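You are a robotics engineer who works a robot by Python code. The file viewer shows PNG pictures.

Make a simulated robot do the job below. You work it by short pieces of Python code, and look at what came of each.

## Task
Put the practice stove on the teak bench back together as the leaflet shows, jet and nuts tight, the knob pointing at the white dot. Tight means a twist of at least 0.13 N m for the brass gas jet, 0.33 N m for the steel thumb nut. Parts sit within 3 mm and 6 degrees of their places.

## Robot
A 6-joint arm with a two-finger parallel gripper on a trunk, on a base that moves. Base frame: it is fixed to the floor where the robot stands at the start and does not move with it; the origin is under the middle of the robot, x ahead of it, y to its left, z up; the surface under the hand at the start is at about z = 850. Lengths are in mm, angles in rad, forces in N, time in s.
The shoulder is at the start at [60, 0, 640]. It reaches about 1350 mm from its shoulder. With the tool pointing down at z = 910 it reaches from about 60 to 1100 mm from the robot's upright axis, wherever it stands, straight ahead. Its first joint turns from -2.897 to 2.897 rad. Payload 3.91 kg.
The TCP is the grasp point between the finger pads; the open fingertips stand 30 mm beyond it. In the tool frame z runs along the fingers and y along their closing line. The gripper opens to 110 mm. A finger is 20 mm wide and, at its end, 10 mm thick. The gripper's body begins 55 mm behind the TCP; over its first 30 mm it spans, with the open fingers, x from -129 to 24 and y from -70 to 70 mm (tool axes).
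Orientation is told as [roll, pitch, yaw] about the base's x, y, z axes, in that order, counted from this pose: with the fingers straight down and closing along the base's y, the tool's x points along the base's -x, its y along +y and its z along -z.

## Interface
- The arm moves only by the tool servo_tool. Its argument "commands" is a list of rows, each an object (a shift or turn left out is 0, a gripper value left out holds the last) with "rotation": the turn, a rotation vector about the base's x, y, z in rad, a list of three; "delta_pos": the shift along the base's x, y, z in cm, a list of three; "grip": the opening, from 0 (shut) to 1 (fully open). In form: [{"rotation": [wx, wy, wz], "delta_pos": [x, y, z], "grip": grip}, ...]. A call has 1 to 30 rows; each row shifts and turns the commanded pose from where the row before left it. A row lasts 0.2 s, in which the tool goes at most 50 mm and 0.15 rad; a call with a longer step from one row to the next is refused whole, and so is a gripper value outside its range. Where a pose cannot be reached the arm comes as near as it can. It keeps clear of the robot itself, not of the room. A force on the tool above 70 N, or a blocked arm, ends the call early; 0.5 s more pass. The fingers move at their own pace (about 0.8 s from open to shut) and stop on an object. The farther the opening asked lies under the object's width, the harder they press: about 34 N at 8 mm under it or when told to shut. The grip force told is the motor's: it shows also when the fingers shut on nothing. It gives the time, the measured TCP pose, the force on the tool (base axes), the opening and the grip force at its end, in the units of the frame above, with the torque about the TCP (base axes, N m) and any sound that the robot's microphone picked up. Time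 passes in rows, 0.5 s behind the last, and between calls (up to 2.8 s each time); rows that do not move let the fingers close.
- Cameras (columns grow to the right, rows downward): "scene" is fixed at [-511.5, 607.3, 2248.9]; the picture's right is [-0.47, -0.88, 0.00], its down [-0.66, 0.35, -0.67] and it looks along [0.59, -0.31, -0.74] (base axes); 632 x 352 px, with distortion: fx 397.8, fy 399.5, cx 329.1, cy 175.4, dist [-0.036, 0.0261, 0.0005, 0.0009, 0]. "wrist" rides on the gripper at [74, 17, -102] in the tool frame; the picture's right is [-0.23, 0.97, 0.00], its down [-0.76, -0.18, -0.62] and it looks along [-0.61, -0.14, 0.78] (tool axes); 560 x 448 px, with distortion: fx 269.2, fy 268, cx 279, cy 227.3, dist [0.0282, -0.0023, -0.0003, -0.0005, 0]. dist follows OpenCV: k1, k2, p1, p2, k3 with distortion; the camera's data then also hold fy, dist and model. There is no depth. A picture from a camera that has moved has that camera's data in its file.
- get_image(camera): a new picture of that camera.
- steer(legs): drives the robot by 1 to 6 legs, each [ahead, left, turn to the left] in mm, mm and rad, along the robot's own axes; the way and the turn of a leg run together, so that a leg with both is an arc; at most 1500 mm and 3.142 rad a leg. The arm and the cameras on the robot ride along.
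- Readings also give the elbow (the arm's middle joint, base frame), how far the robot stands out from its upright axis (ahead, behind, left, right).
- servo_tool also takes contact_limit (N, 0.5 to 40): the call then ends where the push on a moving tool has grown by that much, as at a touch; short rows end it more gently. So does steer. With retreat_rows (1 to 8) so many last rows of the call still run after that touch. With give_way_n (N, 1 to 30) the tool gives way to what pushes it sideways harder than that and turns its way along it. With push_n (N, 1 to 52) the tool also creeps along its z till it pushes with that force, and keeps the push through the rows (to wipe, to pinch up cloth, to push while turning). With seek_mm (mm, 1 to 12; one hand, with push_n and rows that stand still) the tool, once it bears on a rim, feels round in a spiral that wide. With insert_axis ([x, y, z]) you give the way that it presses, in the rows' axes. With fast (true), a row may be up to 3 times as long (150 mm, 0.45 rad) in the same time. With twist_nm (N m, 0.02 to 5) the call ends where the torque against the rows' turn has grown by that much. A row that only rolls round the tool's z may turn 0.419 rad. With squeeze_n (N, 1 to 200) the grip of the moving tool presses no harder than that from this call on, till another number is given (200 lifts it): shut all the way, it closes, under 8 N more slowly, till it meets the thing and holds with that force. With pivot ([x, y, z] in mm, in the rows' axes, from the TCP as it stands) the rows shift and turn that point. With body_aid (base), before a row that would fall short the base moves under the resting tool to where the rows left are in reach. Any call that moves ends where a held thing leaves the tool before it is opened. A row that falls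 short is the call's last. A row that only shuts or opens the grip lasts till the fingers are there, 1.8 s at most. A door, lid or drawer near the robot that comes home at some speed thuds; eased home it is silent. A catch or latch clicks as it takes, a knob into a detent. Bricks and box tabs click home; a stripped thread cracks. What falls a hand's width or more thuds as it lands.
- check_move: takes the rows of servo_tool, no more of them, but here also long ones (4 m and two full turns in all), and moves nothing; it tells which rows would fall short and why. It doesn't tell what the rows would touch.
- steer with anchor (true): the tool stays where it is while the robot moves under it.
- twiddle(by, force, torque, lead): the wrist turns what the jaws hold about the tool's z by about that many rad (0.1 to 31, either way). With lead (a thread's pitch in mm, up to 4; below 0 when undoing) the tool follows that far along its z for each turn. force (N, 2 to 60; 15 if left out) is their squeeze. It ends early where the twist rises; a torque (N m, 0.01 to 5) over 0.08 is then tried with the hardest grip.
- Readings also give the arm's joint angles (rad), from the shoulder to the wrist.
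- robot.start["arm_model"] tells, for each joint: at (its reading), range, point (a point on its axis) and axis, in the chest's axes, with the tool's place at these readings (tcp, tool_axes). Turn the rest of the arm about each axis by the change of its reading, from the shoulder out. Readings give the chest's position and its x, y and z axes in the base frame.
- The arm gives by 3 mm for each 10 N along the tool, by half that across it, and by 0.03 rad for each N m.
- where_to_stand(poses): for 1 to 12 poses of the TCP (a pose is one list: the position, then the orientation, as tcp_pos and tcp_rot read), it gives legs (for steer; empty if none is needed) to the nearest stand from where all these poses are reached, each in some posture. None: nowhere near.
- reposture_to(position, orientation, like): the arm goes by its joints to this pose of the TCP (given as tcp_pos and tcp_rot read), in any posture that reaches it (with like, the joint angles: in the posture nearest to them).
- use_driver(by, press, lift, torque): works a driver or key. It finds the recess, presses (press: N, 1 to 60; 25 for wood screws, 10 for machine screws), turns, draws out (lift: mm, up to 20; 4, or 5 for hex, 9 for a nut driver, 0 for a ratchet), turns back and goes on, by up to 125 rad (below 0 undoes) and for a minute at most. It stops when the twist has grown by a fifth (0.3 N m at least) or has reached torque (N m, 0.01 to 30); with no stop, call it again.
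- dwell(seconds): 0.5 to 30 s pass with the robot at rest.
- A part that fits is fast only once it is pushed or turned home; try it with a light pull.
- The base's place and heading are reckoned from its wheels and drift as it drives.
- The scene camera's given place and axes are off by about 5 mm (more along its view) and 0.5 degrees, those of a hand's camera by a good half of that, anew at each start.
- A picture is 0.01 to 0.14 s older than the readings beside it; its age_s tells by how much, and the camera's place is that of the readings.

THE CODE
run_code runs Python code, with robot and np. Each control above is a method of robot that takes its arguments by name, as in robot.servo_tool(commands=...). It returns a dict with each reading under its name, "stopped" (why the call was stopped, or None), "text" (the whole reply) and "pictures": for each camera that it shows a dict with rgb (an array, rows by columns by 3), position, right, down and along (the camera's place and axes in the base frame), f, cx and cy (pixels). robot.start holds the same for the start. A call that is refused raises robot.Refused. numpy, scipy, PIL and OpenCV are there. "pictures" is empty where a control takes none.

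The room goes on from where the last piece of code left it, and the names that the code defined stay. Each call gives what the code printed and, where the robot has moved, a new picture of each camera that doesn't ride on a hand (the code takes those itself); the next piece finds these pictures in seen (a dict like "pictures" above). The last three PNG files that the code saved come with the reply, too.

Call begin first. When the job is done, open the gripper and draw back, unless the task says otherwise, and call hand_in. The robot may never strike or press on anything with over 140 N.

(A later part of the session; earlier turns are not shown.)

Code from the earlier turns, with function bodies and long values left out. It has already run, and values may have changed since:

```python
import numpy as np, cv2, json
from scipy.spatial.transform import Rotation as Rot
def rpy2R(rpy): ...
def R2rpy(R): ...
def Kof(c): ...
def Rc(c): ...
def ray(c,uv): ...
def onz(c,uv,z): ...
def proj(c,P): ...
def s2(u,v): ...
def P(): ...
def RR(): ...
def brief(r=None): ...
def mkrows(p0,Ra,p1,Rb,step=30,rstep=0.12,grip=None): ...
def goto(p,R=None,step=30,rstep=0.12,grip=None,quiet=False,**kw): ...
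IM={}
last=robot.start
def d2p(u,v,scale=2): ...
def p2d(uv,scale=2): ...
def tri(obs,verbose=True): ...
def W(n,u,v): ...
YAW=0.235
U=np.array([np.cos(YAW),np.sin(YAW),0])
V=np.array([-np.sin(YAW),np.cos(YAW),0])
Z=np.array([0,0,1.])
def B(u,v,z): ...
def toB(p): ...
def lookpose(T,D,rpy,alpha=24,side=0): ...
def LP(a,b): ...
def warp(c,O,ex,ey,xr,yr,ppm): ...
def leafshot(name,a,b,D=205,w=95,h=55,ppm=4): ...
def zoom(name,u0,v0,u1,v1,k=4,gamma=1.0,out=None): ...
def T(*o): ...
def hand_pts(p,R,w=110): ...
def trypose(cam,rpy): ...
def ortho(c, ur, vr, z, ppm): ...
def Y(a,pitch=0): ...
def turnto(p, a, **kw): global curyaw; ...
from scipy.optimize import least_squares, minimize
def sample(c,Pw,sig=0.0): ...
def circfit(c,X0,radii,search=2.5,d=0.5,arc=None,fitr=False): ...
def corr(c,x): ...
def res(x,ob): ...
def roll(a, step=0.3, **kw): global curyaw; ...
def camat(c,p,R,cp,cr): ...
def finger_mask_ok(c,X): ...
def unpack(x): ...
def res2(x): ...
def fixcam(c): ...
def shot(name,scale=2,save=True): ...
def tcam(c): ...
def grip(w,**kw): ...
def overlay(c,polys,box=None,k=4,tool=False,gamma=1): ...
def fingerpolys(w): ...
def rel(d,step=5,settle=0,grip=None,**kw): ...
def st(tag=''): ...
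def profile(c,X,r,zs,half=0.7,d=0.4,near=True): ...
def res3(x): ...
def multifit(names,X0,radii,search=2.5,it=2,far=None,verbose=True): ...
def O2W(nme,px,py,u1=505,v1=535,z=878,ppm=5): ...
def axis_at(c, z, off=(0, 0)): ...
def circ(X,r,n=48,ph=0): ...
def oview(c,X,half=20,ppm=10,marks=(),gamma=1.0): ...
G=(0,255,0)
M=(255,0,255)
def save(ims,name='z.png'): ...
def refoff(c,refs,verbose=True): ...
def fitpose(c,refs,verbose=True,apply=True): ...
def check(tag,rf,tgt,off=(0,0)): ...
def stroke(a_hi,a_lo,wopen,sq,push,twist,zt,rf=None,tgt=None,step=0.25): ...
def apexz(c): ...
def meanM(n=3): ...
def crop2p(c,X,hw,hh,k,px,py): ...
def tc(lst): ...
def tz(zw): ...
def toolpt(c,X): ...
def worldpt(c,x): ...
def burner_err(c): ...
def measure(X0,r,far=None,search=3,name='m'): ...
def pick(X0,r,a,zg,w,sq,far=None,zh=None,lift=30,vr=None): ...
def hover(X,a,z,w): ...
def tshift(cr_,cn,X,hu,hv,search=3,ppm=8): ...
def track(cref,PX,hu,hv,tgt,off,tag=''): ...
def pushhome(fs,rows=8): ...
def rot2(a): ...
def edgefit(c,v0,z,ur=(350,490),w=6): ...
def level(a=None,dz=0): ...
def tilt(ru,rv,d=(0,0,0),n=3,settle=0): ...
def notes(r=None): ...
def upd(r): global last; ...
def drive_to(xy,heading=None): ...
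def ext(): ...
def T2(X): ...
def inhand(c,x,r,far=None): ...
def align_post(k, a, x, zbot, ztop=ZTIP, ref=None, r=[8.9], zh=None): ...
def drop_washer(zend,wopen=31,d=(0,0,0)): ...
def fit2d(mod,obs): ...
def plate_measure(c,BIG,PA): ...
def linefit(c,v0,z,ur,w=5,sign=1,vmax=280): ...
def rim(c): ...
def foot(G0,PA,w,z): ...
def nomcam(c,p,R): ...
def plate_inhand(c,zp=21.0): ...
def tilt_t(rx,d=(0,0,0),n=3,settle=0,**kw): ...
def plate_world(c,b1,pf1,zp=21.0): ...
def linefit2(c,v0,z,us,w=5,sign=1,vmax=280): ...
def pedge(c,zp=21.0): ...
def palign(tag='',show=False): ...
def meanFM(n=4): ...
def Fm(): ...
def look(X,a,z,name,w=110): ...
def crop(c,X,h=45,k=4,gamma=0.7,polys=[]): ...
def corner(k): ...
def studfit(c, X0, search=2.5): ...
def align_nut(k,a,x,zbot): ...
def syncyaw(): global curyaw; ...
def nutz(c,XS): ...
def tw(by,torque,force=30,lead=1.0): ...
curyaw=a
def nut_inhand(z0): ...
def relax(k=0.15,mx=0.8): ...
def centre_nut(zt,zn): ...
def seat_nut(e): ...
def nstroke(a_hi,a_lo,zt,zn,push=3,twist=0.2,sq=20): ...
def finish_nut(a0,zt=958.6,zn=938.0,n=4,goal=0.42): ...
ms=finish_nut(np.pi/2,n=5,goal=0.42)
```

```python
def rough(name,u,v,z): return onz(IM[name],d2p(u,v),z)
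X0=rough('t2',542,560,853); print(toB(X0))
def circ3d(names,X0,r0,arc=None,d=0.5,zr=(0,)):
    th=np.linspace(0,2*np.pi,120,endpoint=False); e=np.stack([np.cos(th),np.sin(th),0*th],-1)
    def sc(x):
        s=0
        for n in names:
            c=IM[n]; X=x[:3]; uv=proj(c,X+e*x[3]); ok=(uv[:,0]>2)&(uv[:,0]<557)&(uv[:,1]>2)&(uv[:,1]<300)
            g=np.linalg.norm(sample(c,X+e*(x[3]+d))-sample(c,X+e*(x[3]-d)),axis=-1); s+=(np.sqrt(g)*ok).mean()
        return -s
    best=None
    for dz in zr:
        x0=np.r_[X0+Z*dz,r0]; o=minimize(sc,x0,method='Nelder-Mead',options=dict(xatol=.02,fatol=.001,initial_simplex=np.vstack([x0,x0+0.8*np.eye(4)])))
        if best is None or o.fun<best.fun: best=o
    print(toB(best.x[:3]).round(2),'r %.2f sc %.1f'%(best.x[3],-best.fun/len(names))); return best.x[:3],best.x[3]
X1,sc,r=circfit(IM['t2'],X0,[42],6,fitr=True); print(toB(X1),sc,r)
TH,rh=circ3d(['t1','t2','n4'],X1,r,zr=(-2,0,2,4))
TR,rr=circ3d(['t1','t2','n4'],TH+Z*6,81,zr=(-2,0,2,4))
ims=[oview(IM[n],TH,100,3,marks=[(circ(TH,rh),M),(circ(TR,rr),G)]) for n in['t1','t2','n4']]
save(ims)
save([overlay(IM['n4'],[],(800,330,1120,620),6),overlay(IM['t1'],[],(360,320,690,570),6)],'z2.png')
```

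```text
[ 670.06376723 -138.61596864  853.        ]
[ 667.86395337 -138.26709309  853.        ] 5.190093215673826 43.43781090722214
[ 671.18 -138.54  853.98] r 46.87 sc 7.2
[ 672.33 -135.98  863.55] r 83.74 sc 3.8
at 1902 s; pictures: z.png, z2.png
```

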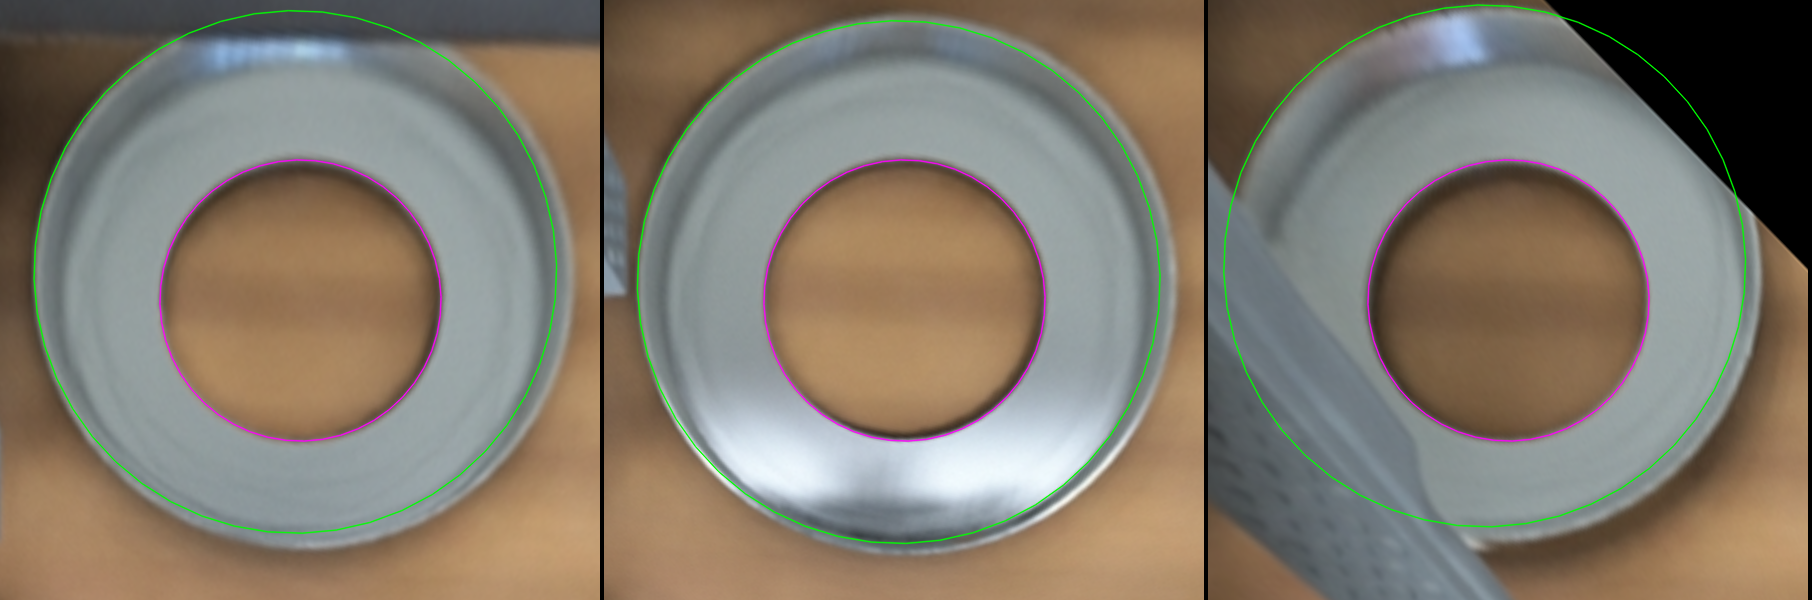

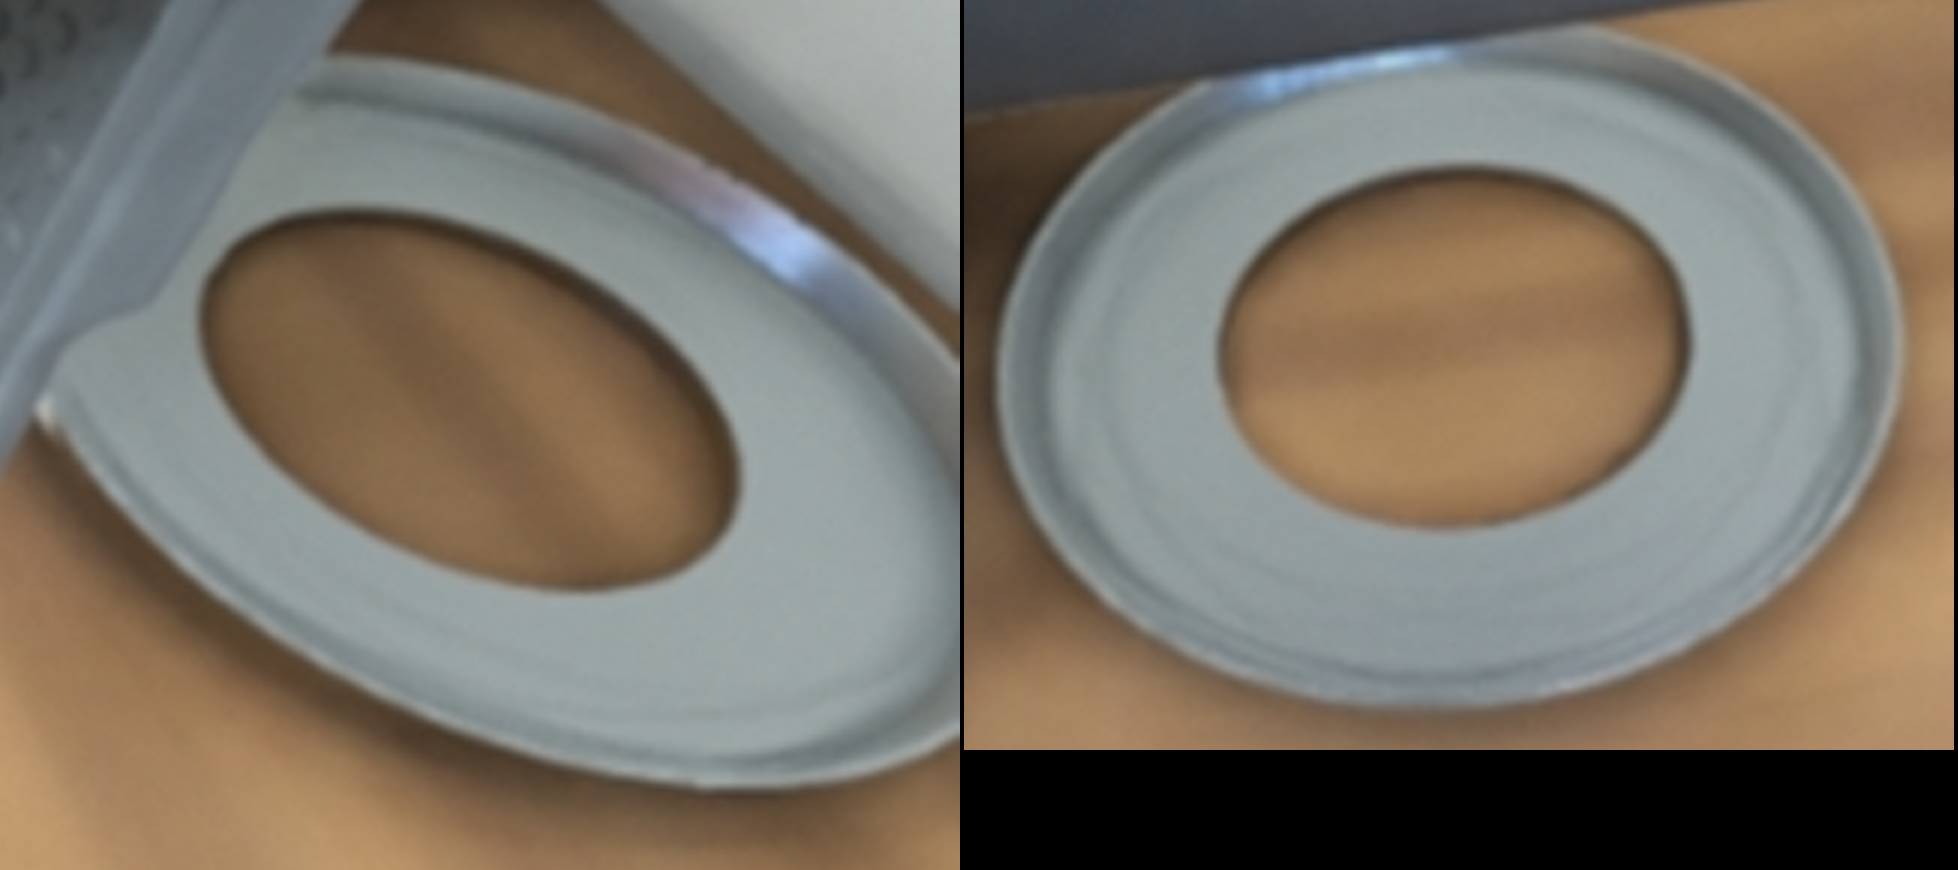

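```python
TR,rr=circ3d(['t1','t2','n4'],TH+Z*8,87.5,zr=(-2,0,2))
print('leaflet corner',toB(rough('t2',200,805,906)),'block',toB(rough('t2',290,805,850.2)),'wall',toB(rough('t2',600,388,850.2)))
at=-1.07; yv=rot2(at)@V
GT=TH*[1,1,0]-yv*66.6
goto(B(590,-160,1010),Y(0),quiet=True); turnto(B(590,-170,1010),at,grip=56/110); goto(GT+Z*925,Y(at),step=15,quiet=True,contact_limit=5); rel([0,0,0]); st(); c=shot('t3',2)
TH2,sc=circfit(c,TH,[46.9],2.5,arc=(YAW+at+1.2,YAW+at+5.2)); print(toB(TH2),sc)
```

```text
[ 671.63 -138.81  862.33] r 86.78 sc 5.3
leaflet corner [590.71862277 -21.44509315 906.        ] block [594.47140482 -25.5290449  850.2       ] wall [ 781.26613928 -199.69466415  850.2       ]
 B [ 613.3 -171.2  926.8] rot [ 0.003 -0.005 -1.08 ] F [ 0.2 -0.9 -0.1] M [0.03 0.03 0.04] w 56.0 gf 0.1 | 
[ 670.26072523 -138.30046287  853.97771188] 11.078833588178016
at 1909 s; pictures: scene, t3.png
```

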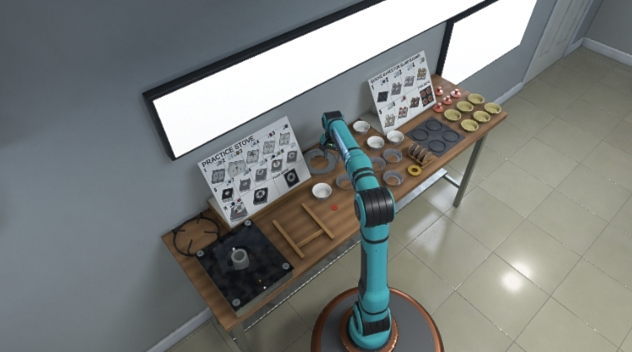

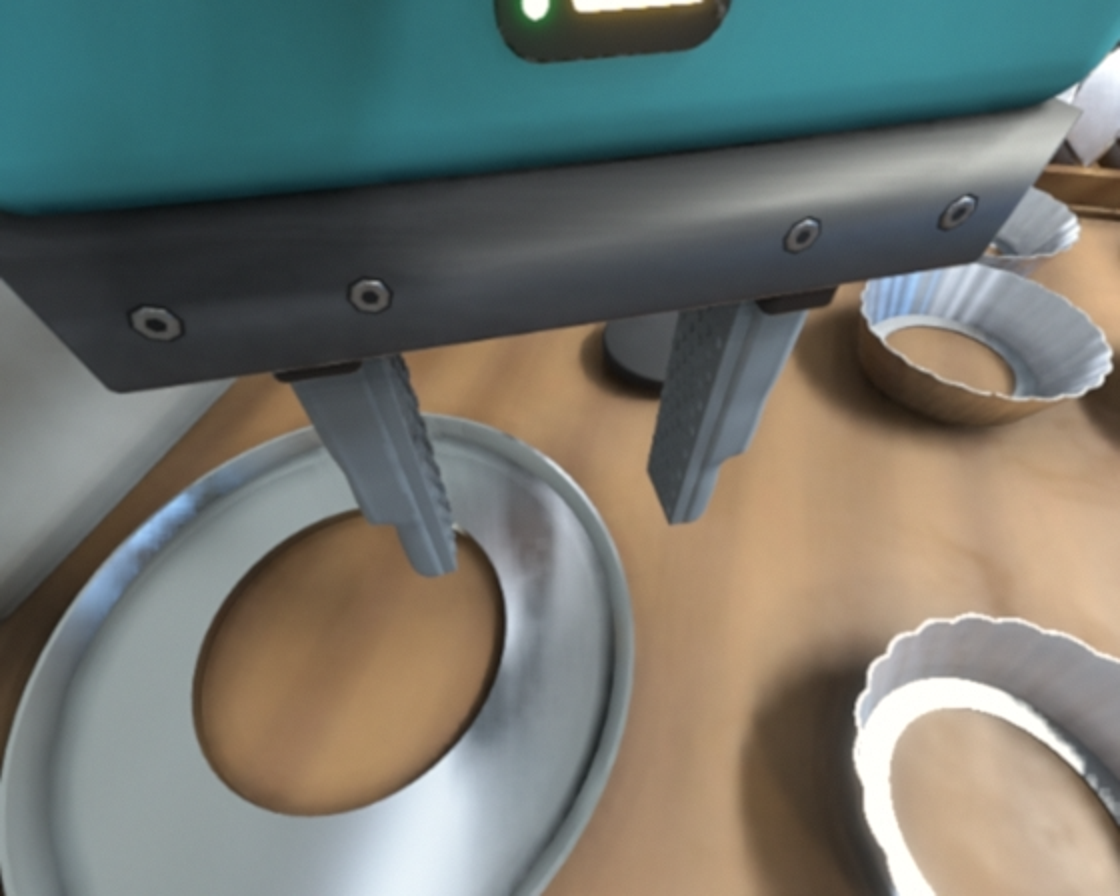

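```python
TH3,rh=circ3d(['t1','t2','n4','t3'],TH,46.9)
GT=TH2*[1,1,0]-yv*66.4; e=(axis_at(c,854)-GT)*[1,1,0]
rel(-e+Z*(888-c['p'][2]),step=6,settle=1,contact_limit=4); c=shot('m',save=False)
TH2,sc=circfit(c,TH2,[46.9],2.5,arc=(YAW+at+1.5,YAW+at+4.4)); GT=TH2*[1,1,0]-yv*66.4; e=(axis_at(c,854)-GT)*[1,1,0]; print(toB(e))
rel(-e*0.8+Z*-3,step=2,settle=1,contact_limit=3)
rel(Z*-7,step=1,contact_limit=2.5); st('touch'); zt_=P()[2]
rel(Z*0.8,settle=2); st()
grip(0,squeeze_n=22); st('grip'); c0=shot('tg0',save=False); z0=c0['p'][2]
rel(Z*12,step=2,settle=2); st('lift'); c=shot('tg1',2)
def tray_inhand(c,zp):
    d=nomcam(c,B(0,0,zp),Y(0)); X,sc,r=circfit(d,B(0,66.4,0),[46.9],3,arc=(YAW+1.6,YAW+4.4),fitr=True); X,sc=circfit(d,X,[46.9],1.5,arc=(YAW+1.6,YAW+4.4)); print('  tray inhand',toB(X)[:2].round(2),'r %.2f sc %.1f'%(r,sc)); return toB(X)
tray_inhand(c0,z0-854); tray_inhand(c,z0-854); print(z0)
```

```text
[ 670.34 -138.49  854.72] r 46.92 sc 7.6
[-0.88649662 -0.26688633  0.        ]
touch B [ 611.8 -171.9  880.7] rot [ 0.002 -0.003 -1.08 ] F [0.3 1.1 0.8] M [ 0.    0.06 -0.01] w 56.0 gf 0.0 | stopped in row 7: the force on the tool changed by as much as was aske
 B [ 612.1 -170.6  879.9] rot [ 0.003 -0.005 -1.08 ] F [-0.  -0.1 -0.2] M [-0.01 -0.01  0.01] w 56.0 gf 0.0 | 
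grip B [ 612.5 -171.   879.9] rot [ 0.004  0.003 -1.077] F [0.6 1.4 0. ] M [-0.01 -0.05  0.07] w 39.4 gf 19.5 | 
lift B [ 611.5 -170.3  892.4] rot [ 0.005  0.004 -1.077] F [-0.8 -0.3  1.3] M [ 0.07 -0.17  0.  ] w 38.1 gf 19.8 | 
  tray inhand [2.000e-02 6.616e+01] r 47.02 sc 11.0
  tray inhand [-8.23 61.58] r 40.14 sc 1.3
880.3229202938933
at 1918 s; pictures: scene, tg1.png
```

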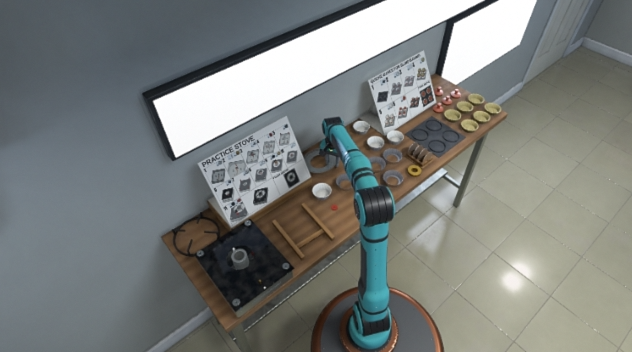

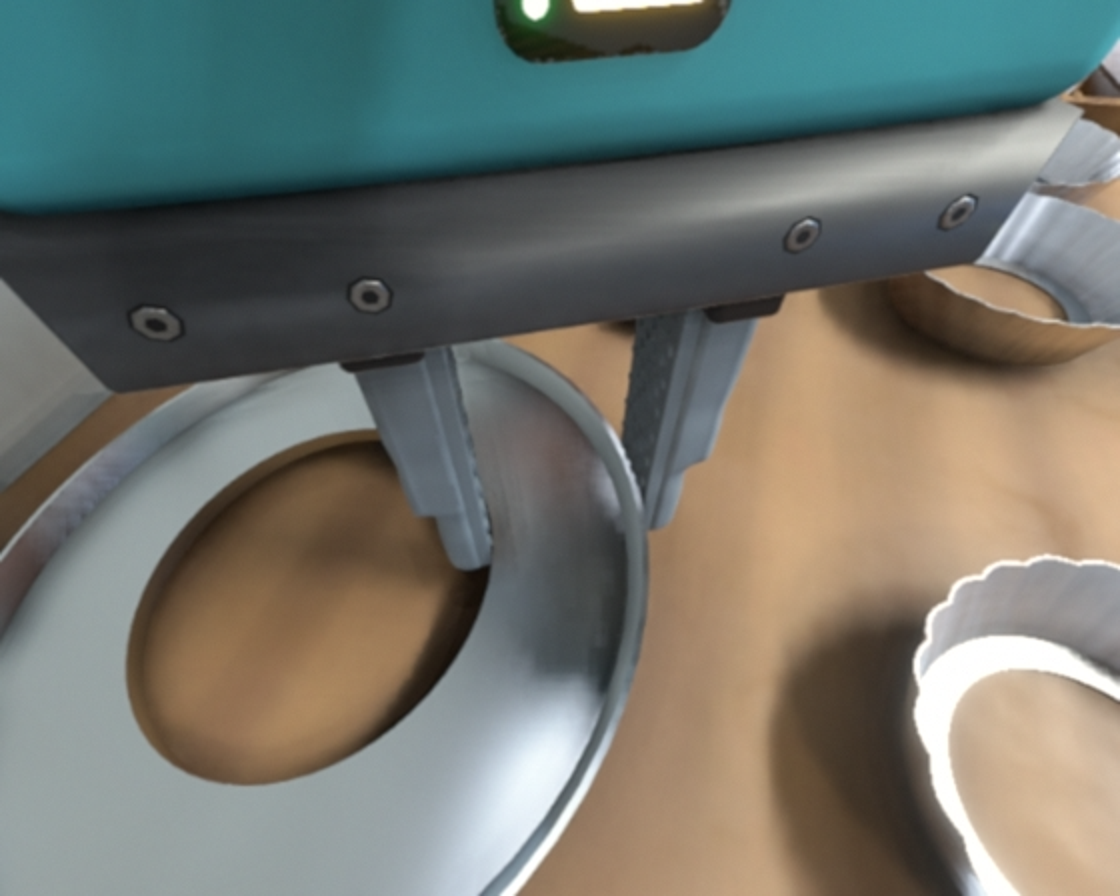

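```python
rel(Z*-10,step=2,settle=1,contact_limit=5); st()
grip(48); st('open'); c=shot('tg2',2); tray_inhand(c,c['p'][2]-854)
```

```text
B [ 612.4 -170.5  884.5] rot [ 0.01   0.    -1.076] F [-0.3 -0.   3.2] M [ 0.16 -0.39 -0.05] w 38.6 gf 22.3 | 
open B [ 612.9 -170.6  882. ] rot [ 3.000e-03 -1.000e-03 -1.076e+00] F [-0.  -0.2  0.6] M [ 0.    0.01 -0.01] w 47.7 gf 0.1 | 
  tray inhand [1.000e-02 6.521e+01] r 47.12 sc 10.9
at 1920 s; pictures: scene, tg2.png
```

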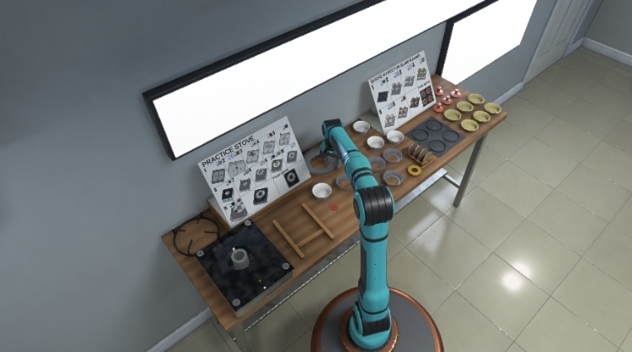

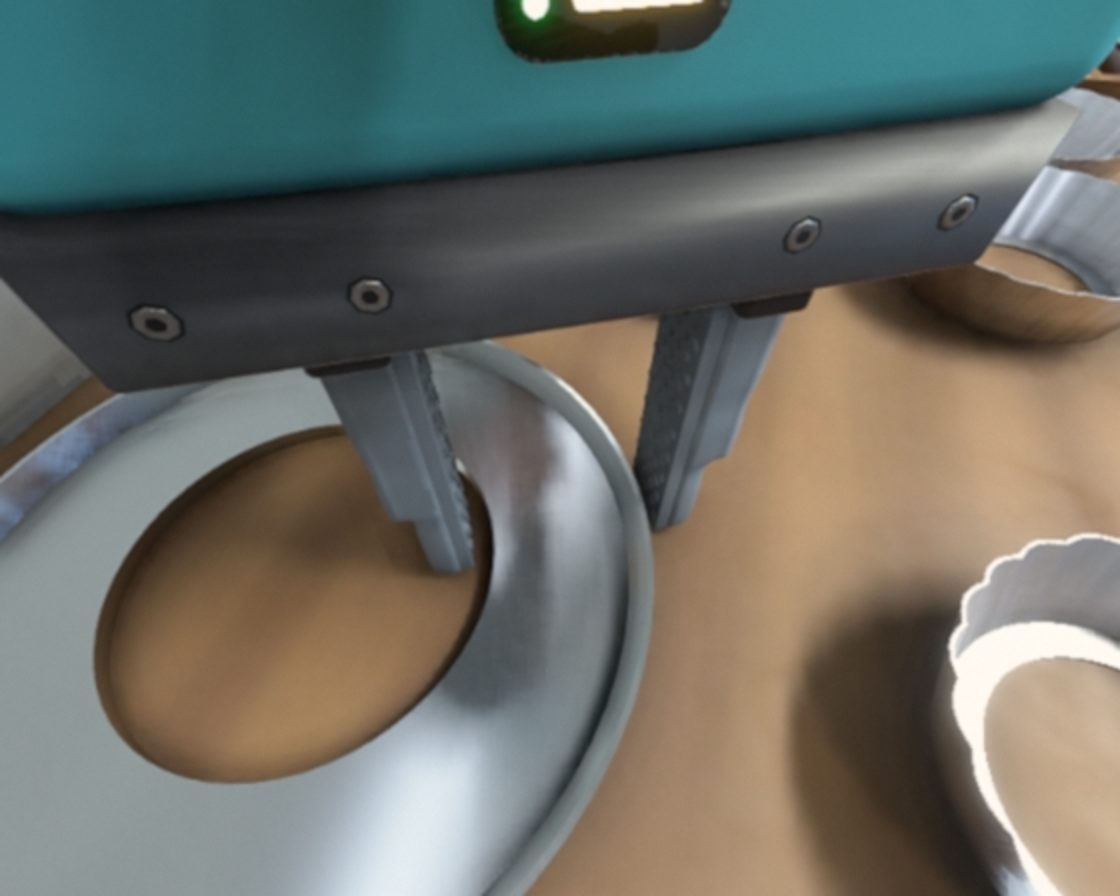

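```python
def tray_pose(c,x0,show=True):
    d=nomcam(c,B(0,0,0),Y(0))
    th=np.linspace(1.5,4.6,70); e1=np.stack([np.cos(th),np.sin(th),0*th],-1)
    th=np.r_[np.linspace(3.3,4.5,30),np.linspace(5.0,5.5,10)]; e2=np.stack([np.cos(th),np.sin(th),0*th],-1)
    Bm=np.array([U,V,Z])
    def pts(x,e,r,h): return (x[:3]+Rot.from_rotvec([x[3],x[4],0]).apply(e*r+[0,0,h]))@Bm
    def s(x):
        t=0
        for e,r,h,w in((e1,46.9,0,1),(e2,87.0,7.8,0.6)):
            g=np.linalg.norm(sample(d,pts(x,e,r+0.5,h))-sample(d,pts(x,e,r-0.5,h)),axis=-1); t+=w*np.sqrt(g).mean()
        return -t
    best=None
    for t0 in(0,-0.04,-0.08,-0.12):
      for dz in(0,-2,-4):
        x1=np.array(x0,float); x1[3]+=t0; x1[2]+=t0*46+dz
        o=minimize(s,x1,method='Nelder-Mead',options=dict(xatol=.005,fatol=.001,initial_simplex=np.vstack([x1,x1+np.diag([1,1,1,.02,.02])])))
        if best is None or o.fun<best.fun: best=o
    x=best.x; print(x.round(3),'sc %.1f'%-best.fun,'inner z %.1f'%pts(x,np.array([[0,-1.,0]]),46.9,0)[0,2],'rim z %.1f'%pts(x,np.array([[0,-1.,0]]),87,7.8)[0,2])
    th=np.linspace(0,2*np.pi,90); e=np.stack([np.cos(th),np.sin(th),0*th],-1)
    return x,overlay(d,[pts(x,e,46.9,0),pts(x,e,87,7.8)],(0,300,720,896),2)
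ims=[tray_pose(IM[n],[0,66,-26,0,0])[1] for n in['tg0','tg1']]; save(ims)
save([overlay(IM[n],[],(400,430,720,620),6,gamma=0.8) for n in['tg0','tg1']],'z2.png')
```

```text
[ 2.4700e-01  6.6396e+01 -2.7281e+01  1.5000e-02  1.1000e-02] sc 14.0 inner z -28.0 rim z -20.8
[ 6.8500e-01  6.5616e+01 -3.4110e+01 -1.2000e-01  4.0000e-03] sc 15.0 inner z -28.5 rim z -16.0
at 1920 s; pictures: z.png, z2.png
```

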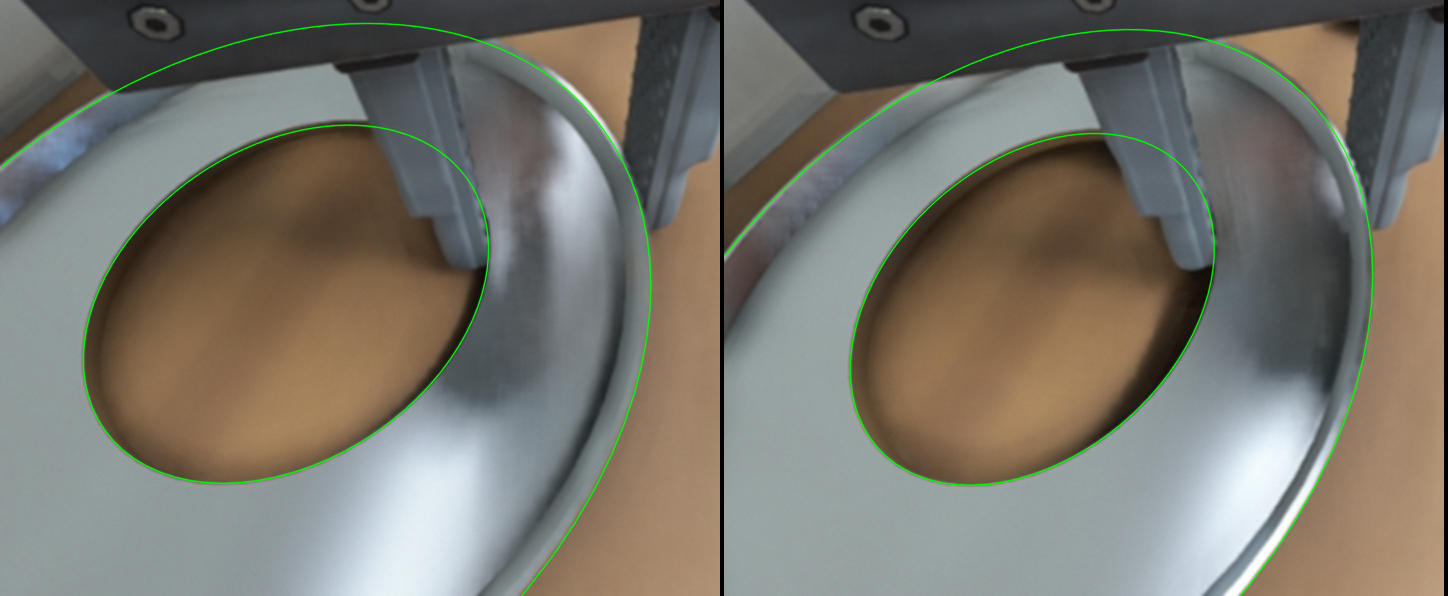

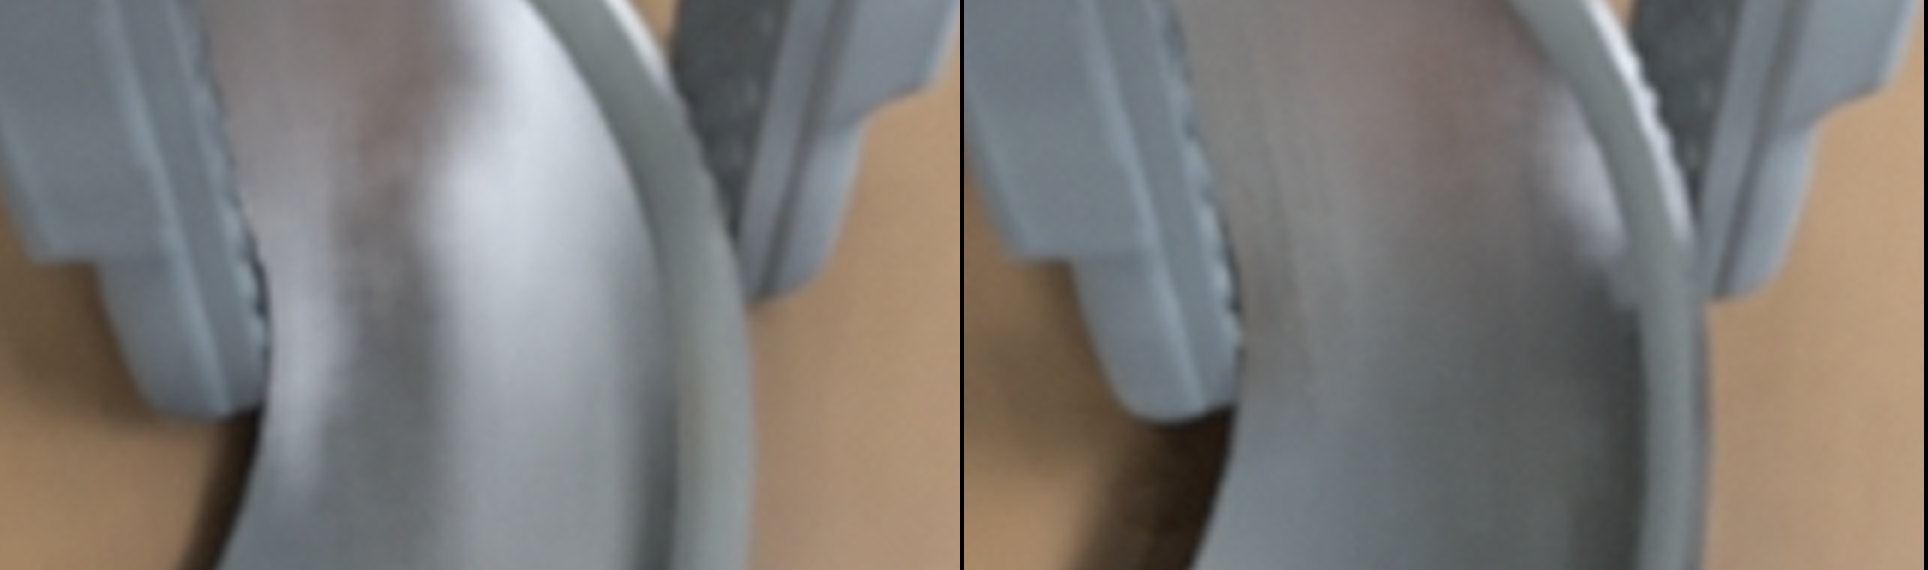

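```python
grip(56); rel(Z*-1.0,settle=1); st()
rel(-yv*38,step=4,settle=1,contact_limit=5); st('slid')
rel(yv*6,step=3); rel(Z*45,step=10,settle=1); c=shot('t5',2)
X0=axis_at(c,854.3)+yv*68; THn,sc=circfit(c,X0,[46.9],8,arc=(YAW+at+1.2,YAW+at+5.2)); print(toB(THn),sc)
```

```text
B [ 611.7 -170.9  881.3] rot [ 2.000e-03  1.000e-03 -1.076e+00] F [ 0.4  0.7 -0.8] M [ 0.04 -0.01  0.01] w 56.3 gf 0.1 | 
slid B [ 579.1 -189.5  881.8] rot [ 3.000e-03  1.000e-03 -1.078e+00] F [-0.2  0.4 -0.2] M [ 0.01 -0.01  0.  ] w 56.6 gf 0.2 | 
[ 643.29095136 -154.7663471   854.3       ] 11.857425349203739
at 1925 s; pictures: scene, t5.png
```

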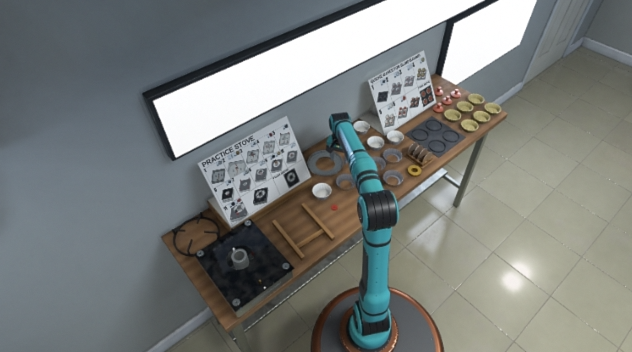

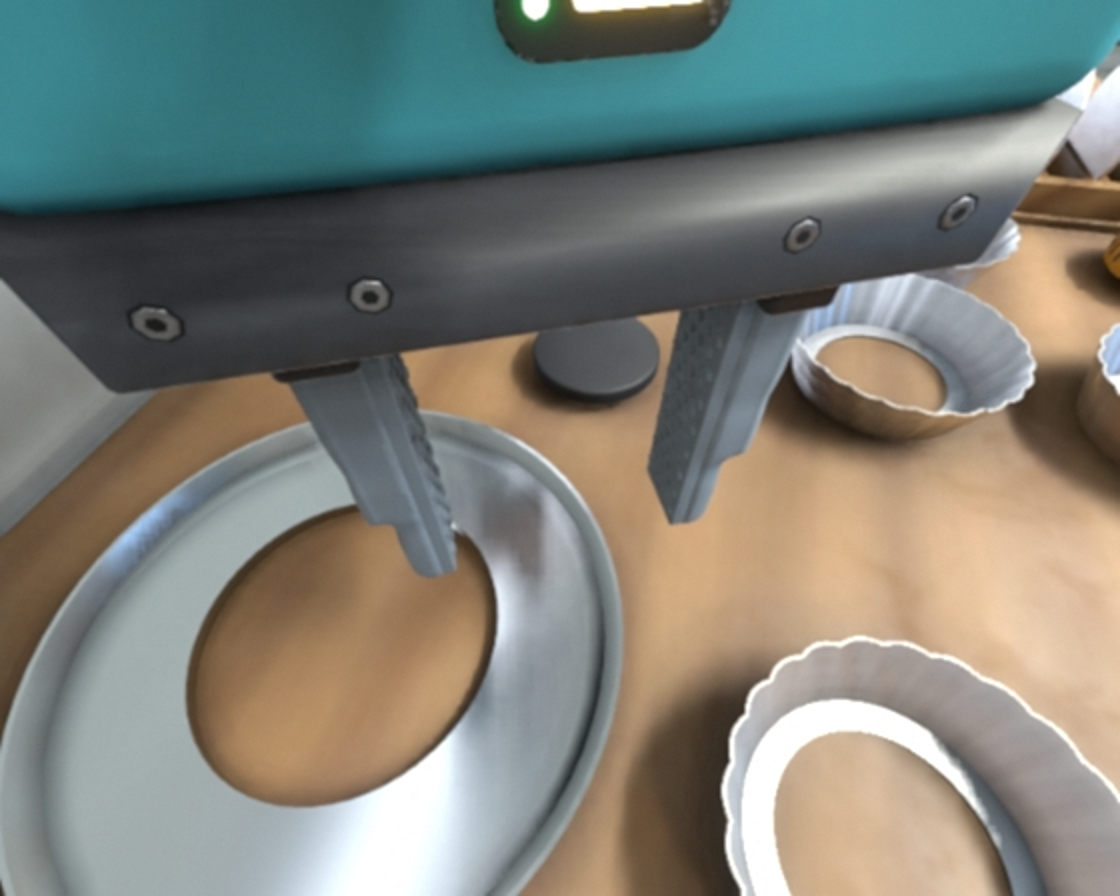

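```python
a=-1.75
goto(THn*[1,1,0]+Z*915,Y(a),step=12,quiet=True,grip=60/110,contact_limit=5); curyaw=a; rel([0,0,0]); st()
c,X,sc=measure(THn,[46.9],None,3); e=(axis_at(c,854.3)-X); print(toB(X),sc,toB(e))
rel(-e+Z*(886-c['p'][2]),step=5,settle=1,contact_limit=4)
c,X,sc=measure(X,[46.9],None,2); e=(axis_at(c,854.3)-X); print(toB(X),sc,toB(e))
rel(-e*0.8+Z*-2,settle=1,contact_limit=3); rel(Z*-6,step=1,contact_limit=2.5); st('touch'); rel(Z*0.5,settle=1)
for w in(68,72,76):
    upd(robot.servo_tool(commands=[{'grip':w/110}]+[{'delta_pos':[0,0,0]}]*2,squeeze_n=200)); st('w%d'%w)
c0=shot('tg3',2)
```

```text
B [ 645.3 -154.3  912. ] rot [-2.000e-03 -1.000e-03 -1.745e+00] F [ 0.4  0.4 -0.2] M [-0.02  0.    0.01] w 59.7 gf 0.1 | 
[ 644.05465052 -154.98052465  854.3       ] 9.077421673070985 [1.63364852 0.54257517 0.        ]
[ 643.44505028 -154.31019821  854.3       ] 7.784126084201462 [ 0.47287971 -1.44009004  0.        ]
touch B [ 644.  -154.3  879.5] rot [-2.000e-03 -1.000e-03 -1.743e+00] F [ 0.3 -0.4 -0.1] M [ 0.02  0.01 -0.01] w 59.7 gf 0.1 | stopped in row 6: the force on the tool changed by as much as was aske
w68 B [ 643.5 -154.   879.7] rot [-3.000e-03  1.000e-03 -1.743e+00] F [ 0.2 -0.7 -0.3] M [0.01 0.03 0.02] w 67.4 gf 0.0 | 
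w72 B [ 643.  -153.4  882. ] rot [ 0.004 -0.002 -1.743] F [1.3 0.1 1. ] M [-0.02  0.    0.04] w 72.3 gf 0.1 | 
w76 B [ 643.1 -153.6  882. ] rot [ 0.005 -0.002 -1.743] F [-0.2 -0.1  2.7] M [-0.01 -0.09 -0.01] w 73.8 gf 0.1 |
at 1937 s; pictures: scene, tg3.png
```

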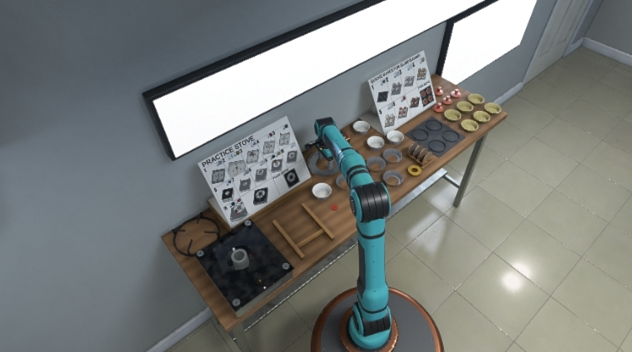

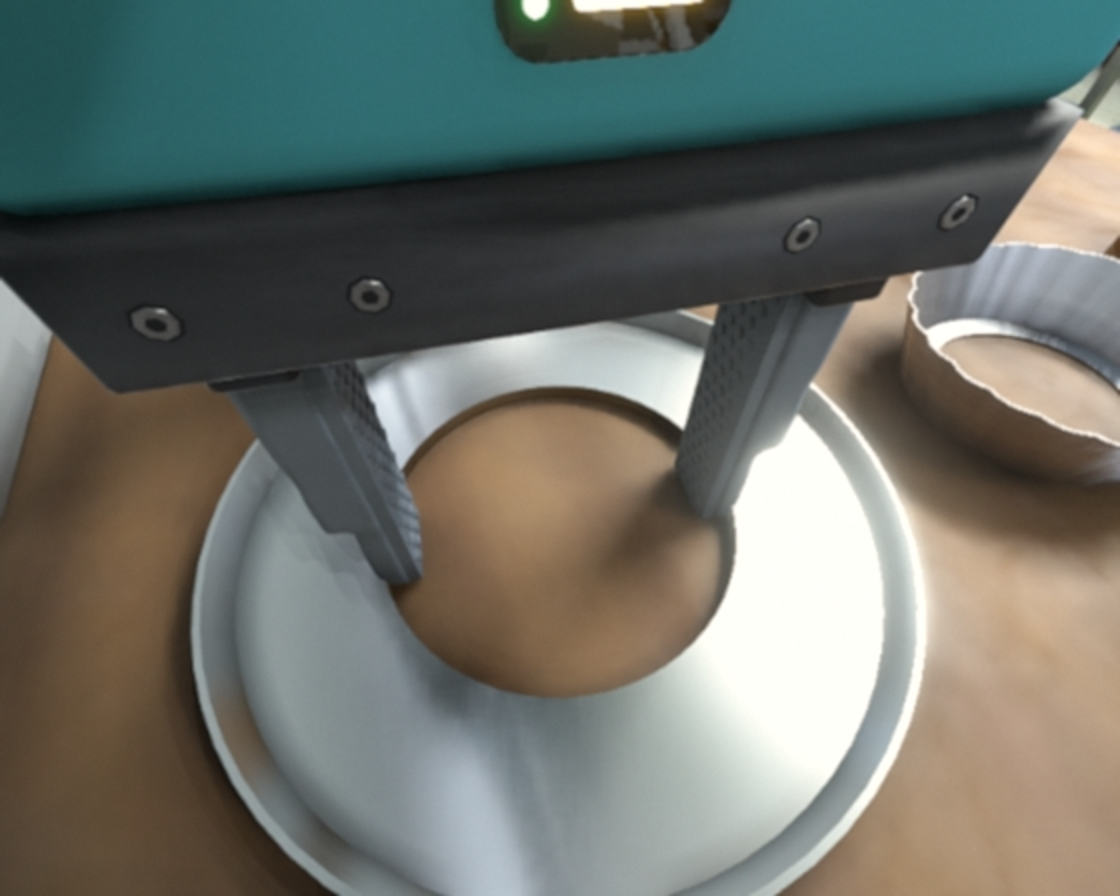

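```python
def tray_c(c,x0):
    d=nomcam(c,B(0,0,0),Y(0)); Bm=np.array([U,V,Z])
    th=np.r_[np.linspace(-0.8,0.8,30),np.linspace(1.95,4.4,50)]; e1=np.stack([np.cos(th),np.sin(th),0*th],-1)
    th=np.linspace(1.1,5.2,80); e2=np.stack([np.cos(th),np.sin(th),0*th],-1)
    def pts(x,e,r,h): return (x[:3]+Rot.from_rotvec([x[3],x[4],0]).apply(e*r+[0,0,h]))@Bm
    def s(x):
        t=0
        for e,r,h,w in((e1,46.9,0,1),(e2,86.9,7.8,1)):
            g=np.linalg.norm(sample(d,pts(x,e,r+0.5,h))-sample(d,pts(x,e,r-0.5,h)),axis=-1); t+=w*np.sqrt(g).mean()
        return -t
    best=None
    for dz in(0,-2,2,-5,-8):
        x1=np.array(x0,float); x1[2]+=dz
        o=minimize(s,x1,method='Nelder-Mead',options=dict(xatol=.005,fatol=.001,initial_simplex=np.vstack([x1,x1+np.diag([1,1,1,.02,.02])])))
        if best is None or o.fun<best.fun: best=o
    x=best.x; print('  tray',x.round(3),'sc %.1f'%-best.fun)
    th=np.linspace(0,2*np.pi,90); e=np.stack([np.cos(th),np.sin(th),0*th],-1)
    return x,overlay(d,[pts(x,e,46.9,0),pts(x,e,86.9,7.8)],(150,290,970,896),2)
x0,i0=tray_c(c0,[0,0,-27,0,0])
rel(Z*8,step=2,settle=2); st('lift'); c=shot('tg4',save=False); x1,i1=tray_c(c,x0); save([i0,i1])
```

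```text
tray [ 1.1700e-01 -2.0300e-01 -2.6615e+01 -5.0000e-03 -9.0000e-03] sc 18.6
lift B [ 642.7 -153.8  888.5] rot [ 0.002 -0.002 -1.743] F [ 0.3  0.4 -0.1] M [ 0.01 -0.02 -0.02] w 73.8 gf 0.1 | 
  tray [ 1.2700e-01 -2.0100e-01 -2.6602e+01 -4.0000e-03 -9.0000e-03] sc 18.2
at 1938 s; pictures: scene, z.png
```

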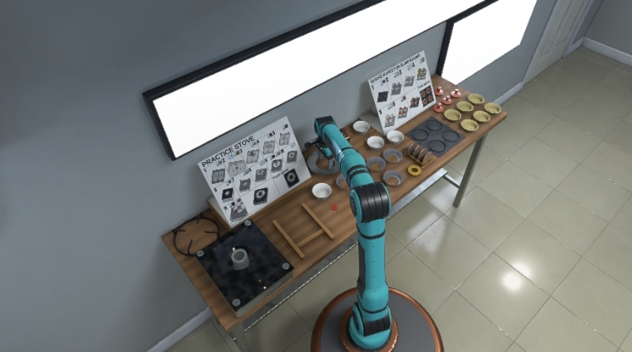

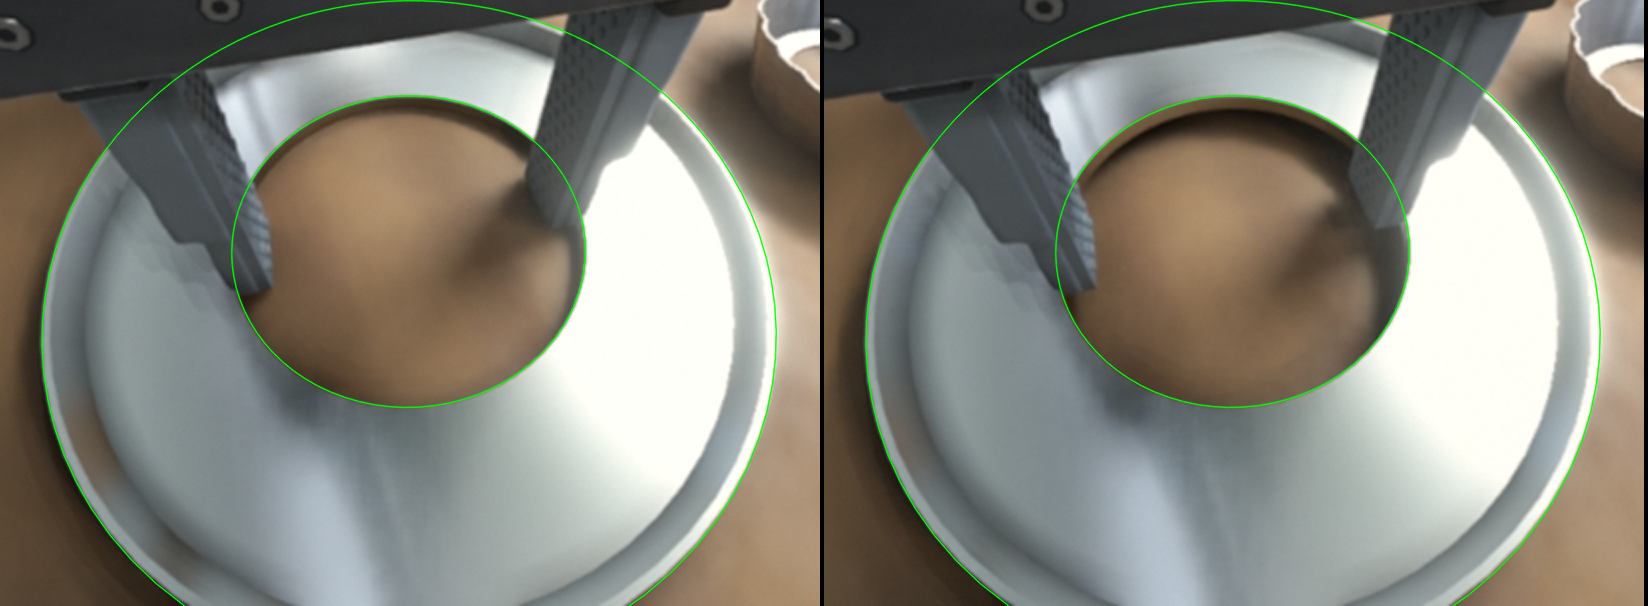

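```python
rel(Z*6,step=6); rel(Z*-6,step=6); rel(U*-8,step=8); rel(U*8,step=8); upd(robot.dwell(seconds=4)); c=shot('m',save=False); x2,i2=tray_c(c,x1)
if np.abs(x2[:3]-x1[:3]).max()<0.3:
    goto(B(635,-160,985),Y(-1.75),step=10,quiet=True)
    goto(B(450,-120,985),Y(-1.2),step=15,rstep=0.05,quiet=True); c=shot('m',save=False); x2,i2=tray_c(c,x1)
    goto(B(447,455,990),Y(0),step=20,rstep=0.05,quiet=True); curyaw=0; rel([0,0,0]); st(); c=shot('tg5',2); x2,i2=tray_c(c,x1)
```

```text
tray [ 1.3700e-01 -1.7000e-01 -2.6562e+01 -6.0000e-03 -8.0000e-03] sc 18.3
  tray [ 2.1400e-01 -4.1900e-01 -2.6491e+01  0.0000e+00 -5.0000e-03] sc 16.5
 B [446.9 456.2 990. ] rot [-0.002 -0.002  0.   ] F [ 0.8 -0.8 -1.5] M [ 0.01 -0.   -0.01] w 73.8 gf 0.2 | 
  tray [ 1.4100e-01 -1.2300e-01 -2.6638e+01 -7.0000e-03 -1.2000e-02] sc 18.3
at 1958 s; pictures: scene, tg5.png
```

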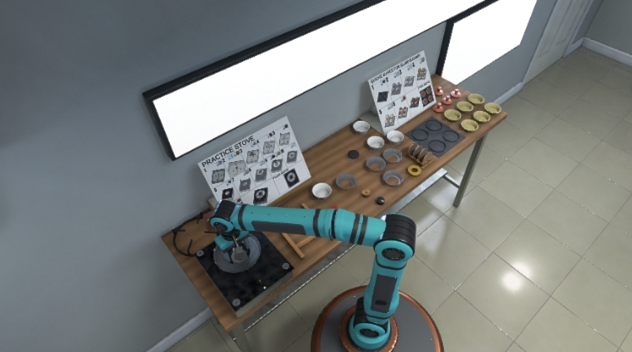

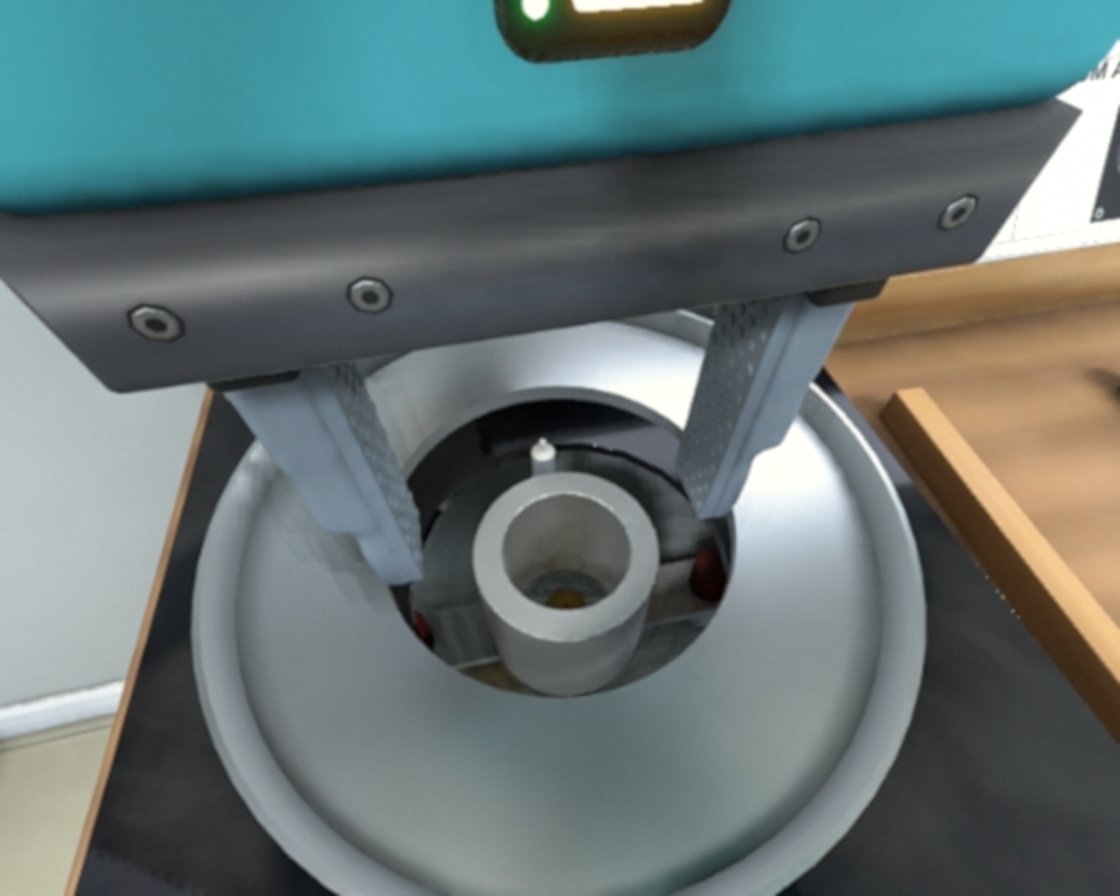

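```python
cp2=IM['pd2']; Xb,sc=circfit(cp2,B(447.5,454.6,935.5),[20,29],3); Xh,sch,rr_=circfit(cp2,B(447.5,454.6,925.5),[51.5],3,fitr=True); print('pd2 hole-burner',toB(Xh-Xb).round(2),rr_,sch)
def balign(tag=''):
    c=shot('m',save=False); Xb,sc=circfit(c,B(447.5,454.6,935.5),[20,29],3.5); e=axis_at(c,935.5)-Xb; print(tag,'burner',toB(Xb)[:2].round(1),'sc %.1f'%sc,'err',toB(e)[:2].round(2),'z %.1f'%c['p'][2]); return c,e,Xb
c,e,Xb=balign()
rel(-e+Z*(976-c['p'][2]),step=4,settle=1); c,e,Xb=balign()
rel(-e*0.7+Z*(960-c['p'][2]),step=3,settle=1,contact_limit=3); st(); c,e,Xb=balign()
c=shot('tg6',2); x2,i2=tray_c(c,x1)
```

```text
pd2 hole-burner [ -1.83  -1.19 -10.  ] 51.921553227918075 5.49205839122064
 burner [448.9 453.4] sc 17.1 err [-2.62  2.94] z 989.7
 burner [448.4 453.4] sc 18.6 err [ 0.13 -0.74] z 976.3
 B [446.5 453.4 960.6] rot [-0.002 -0.002  0.   ] F [ 0.4  0.4 -1.9] M [-0.02 -0.01  0.02] w 73.8 gf 0.2 | 
 burner [447.8 453.1] sc 20.0 err [-0.53  0.28] z 960.2
  tray [ 1.5800e-01 -7.5000e-02 -2.6614e+01 -7.0000e-03 -1.0000e-02] sc 19.3
at 1961 s; pictures: scene, tg6.png
```

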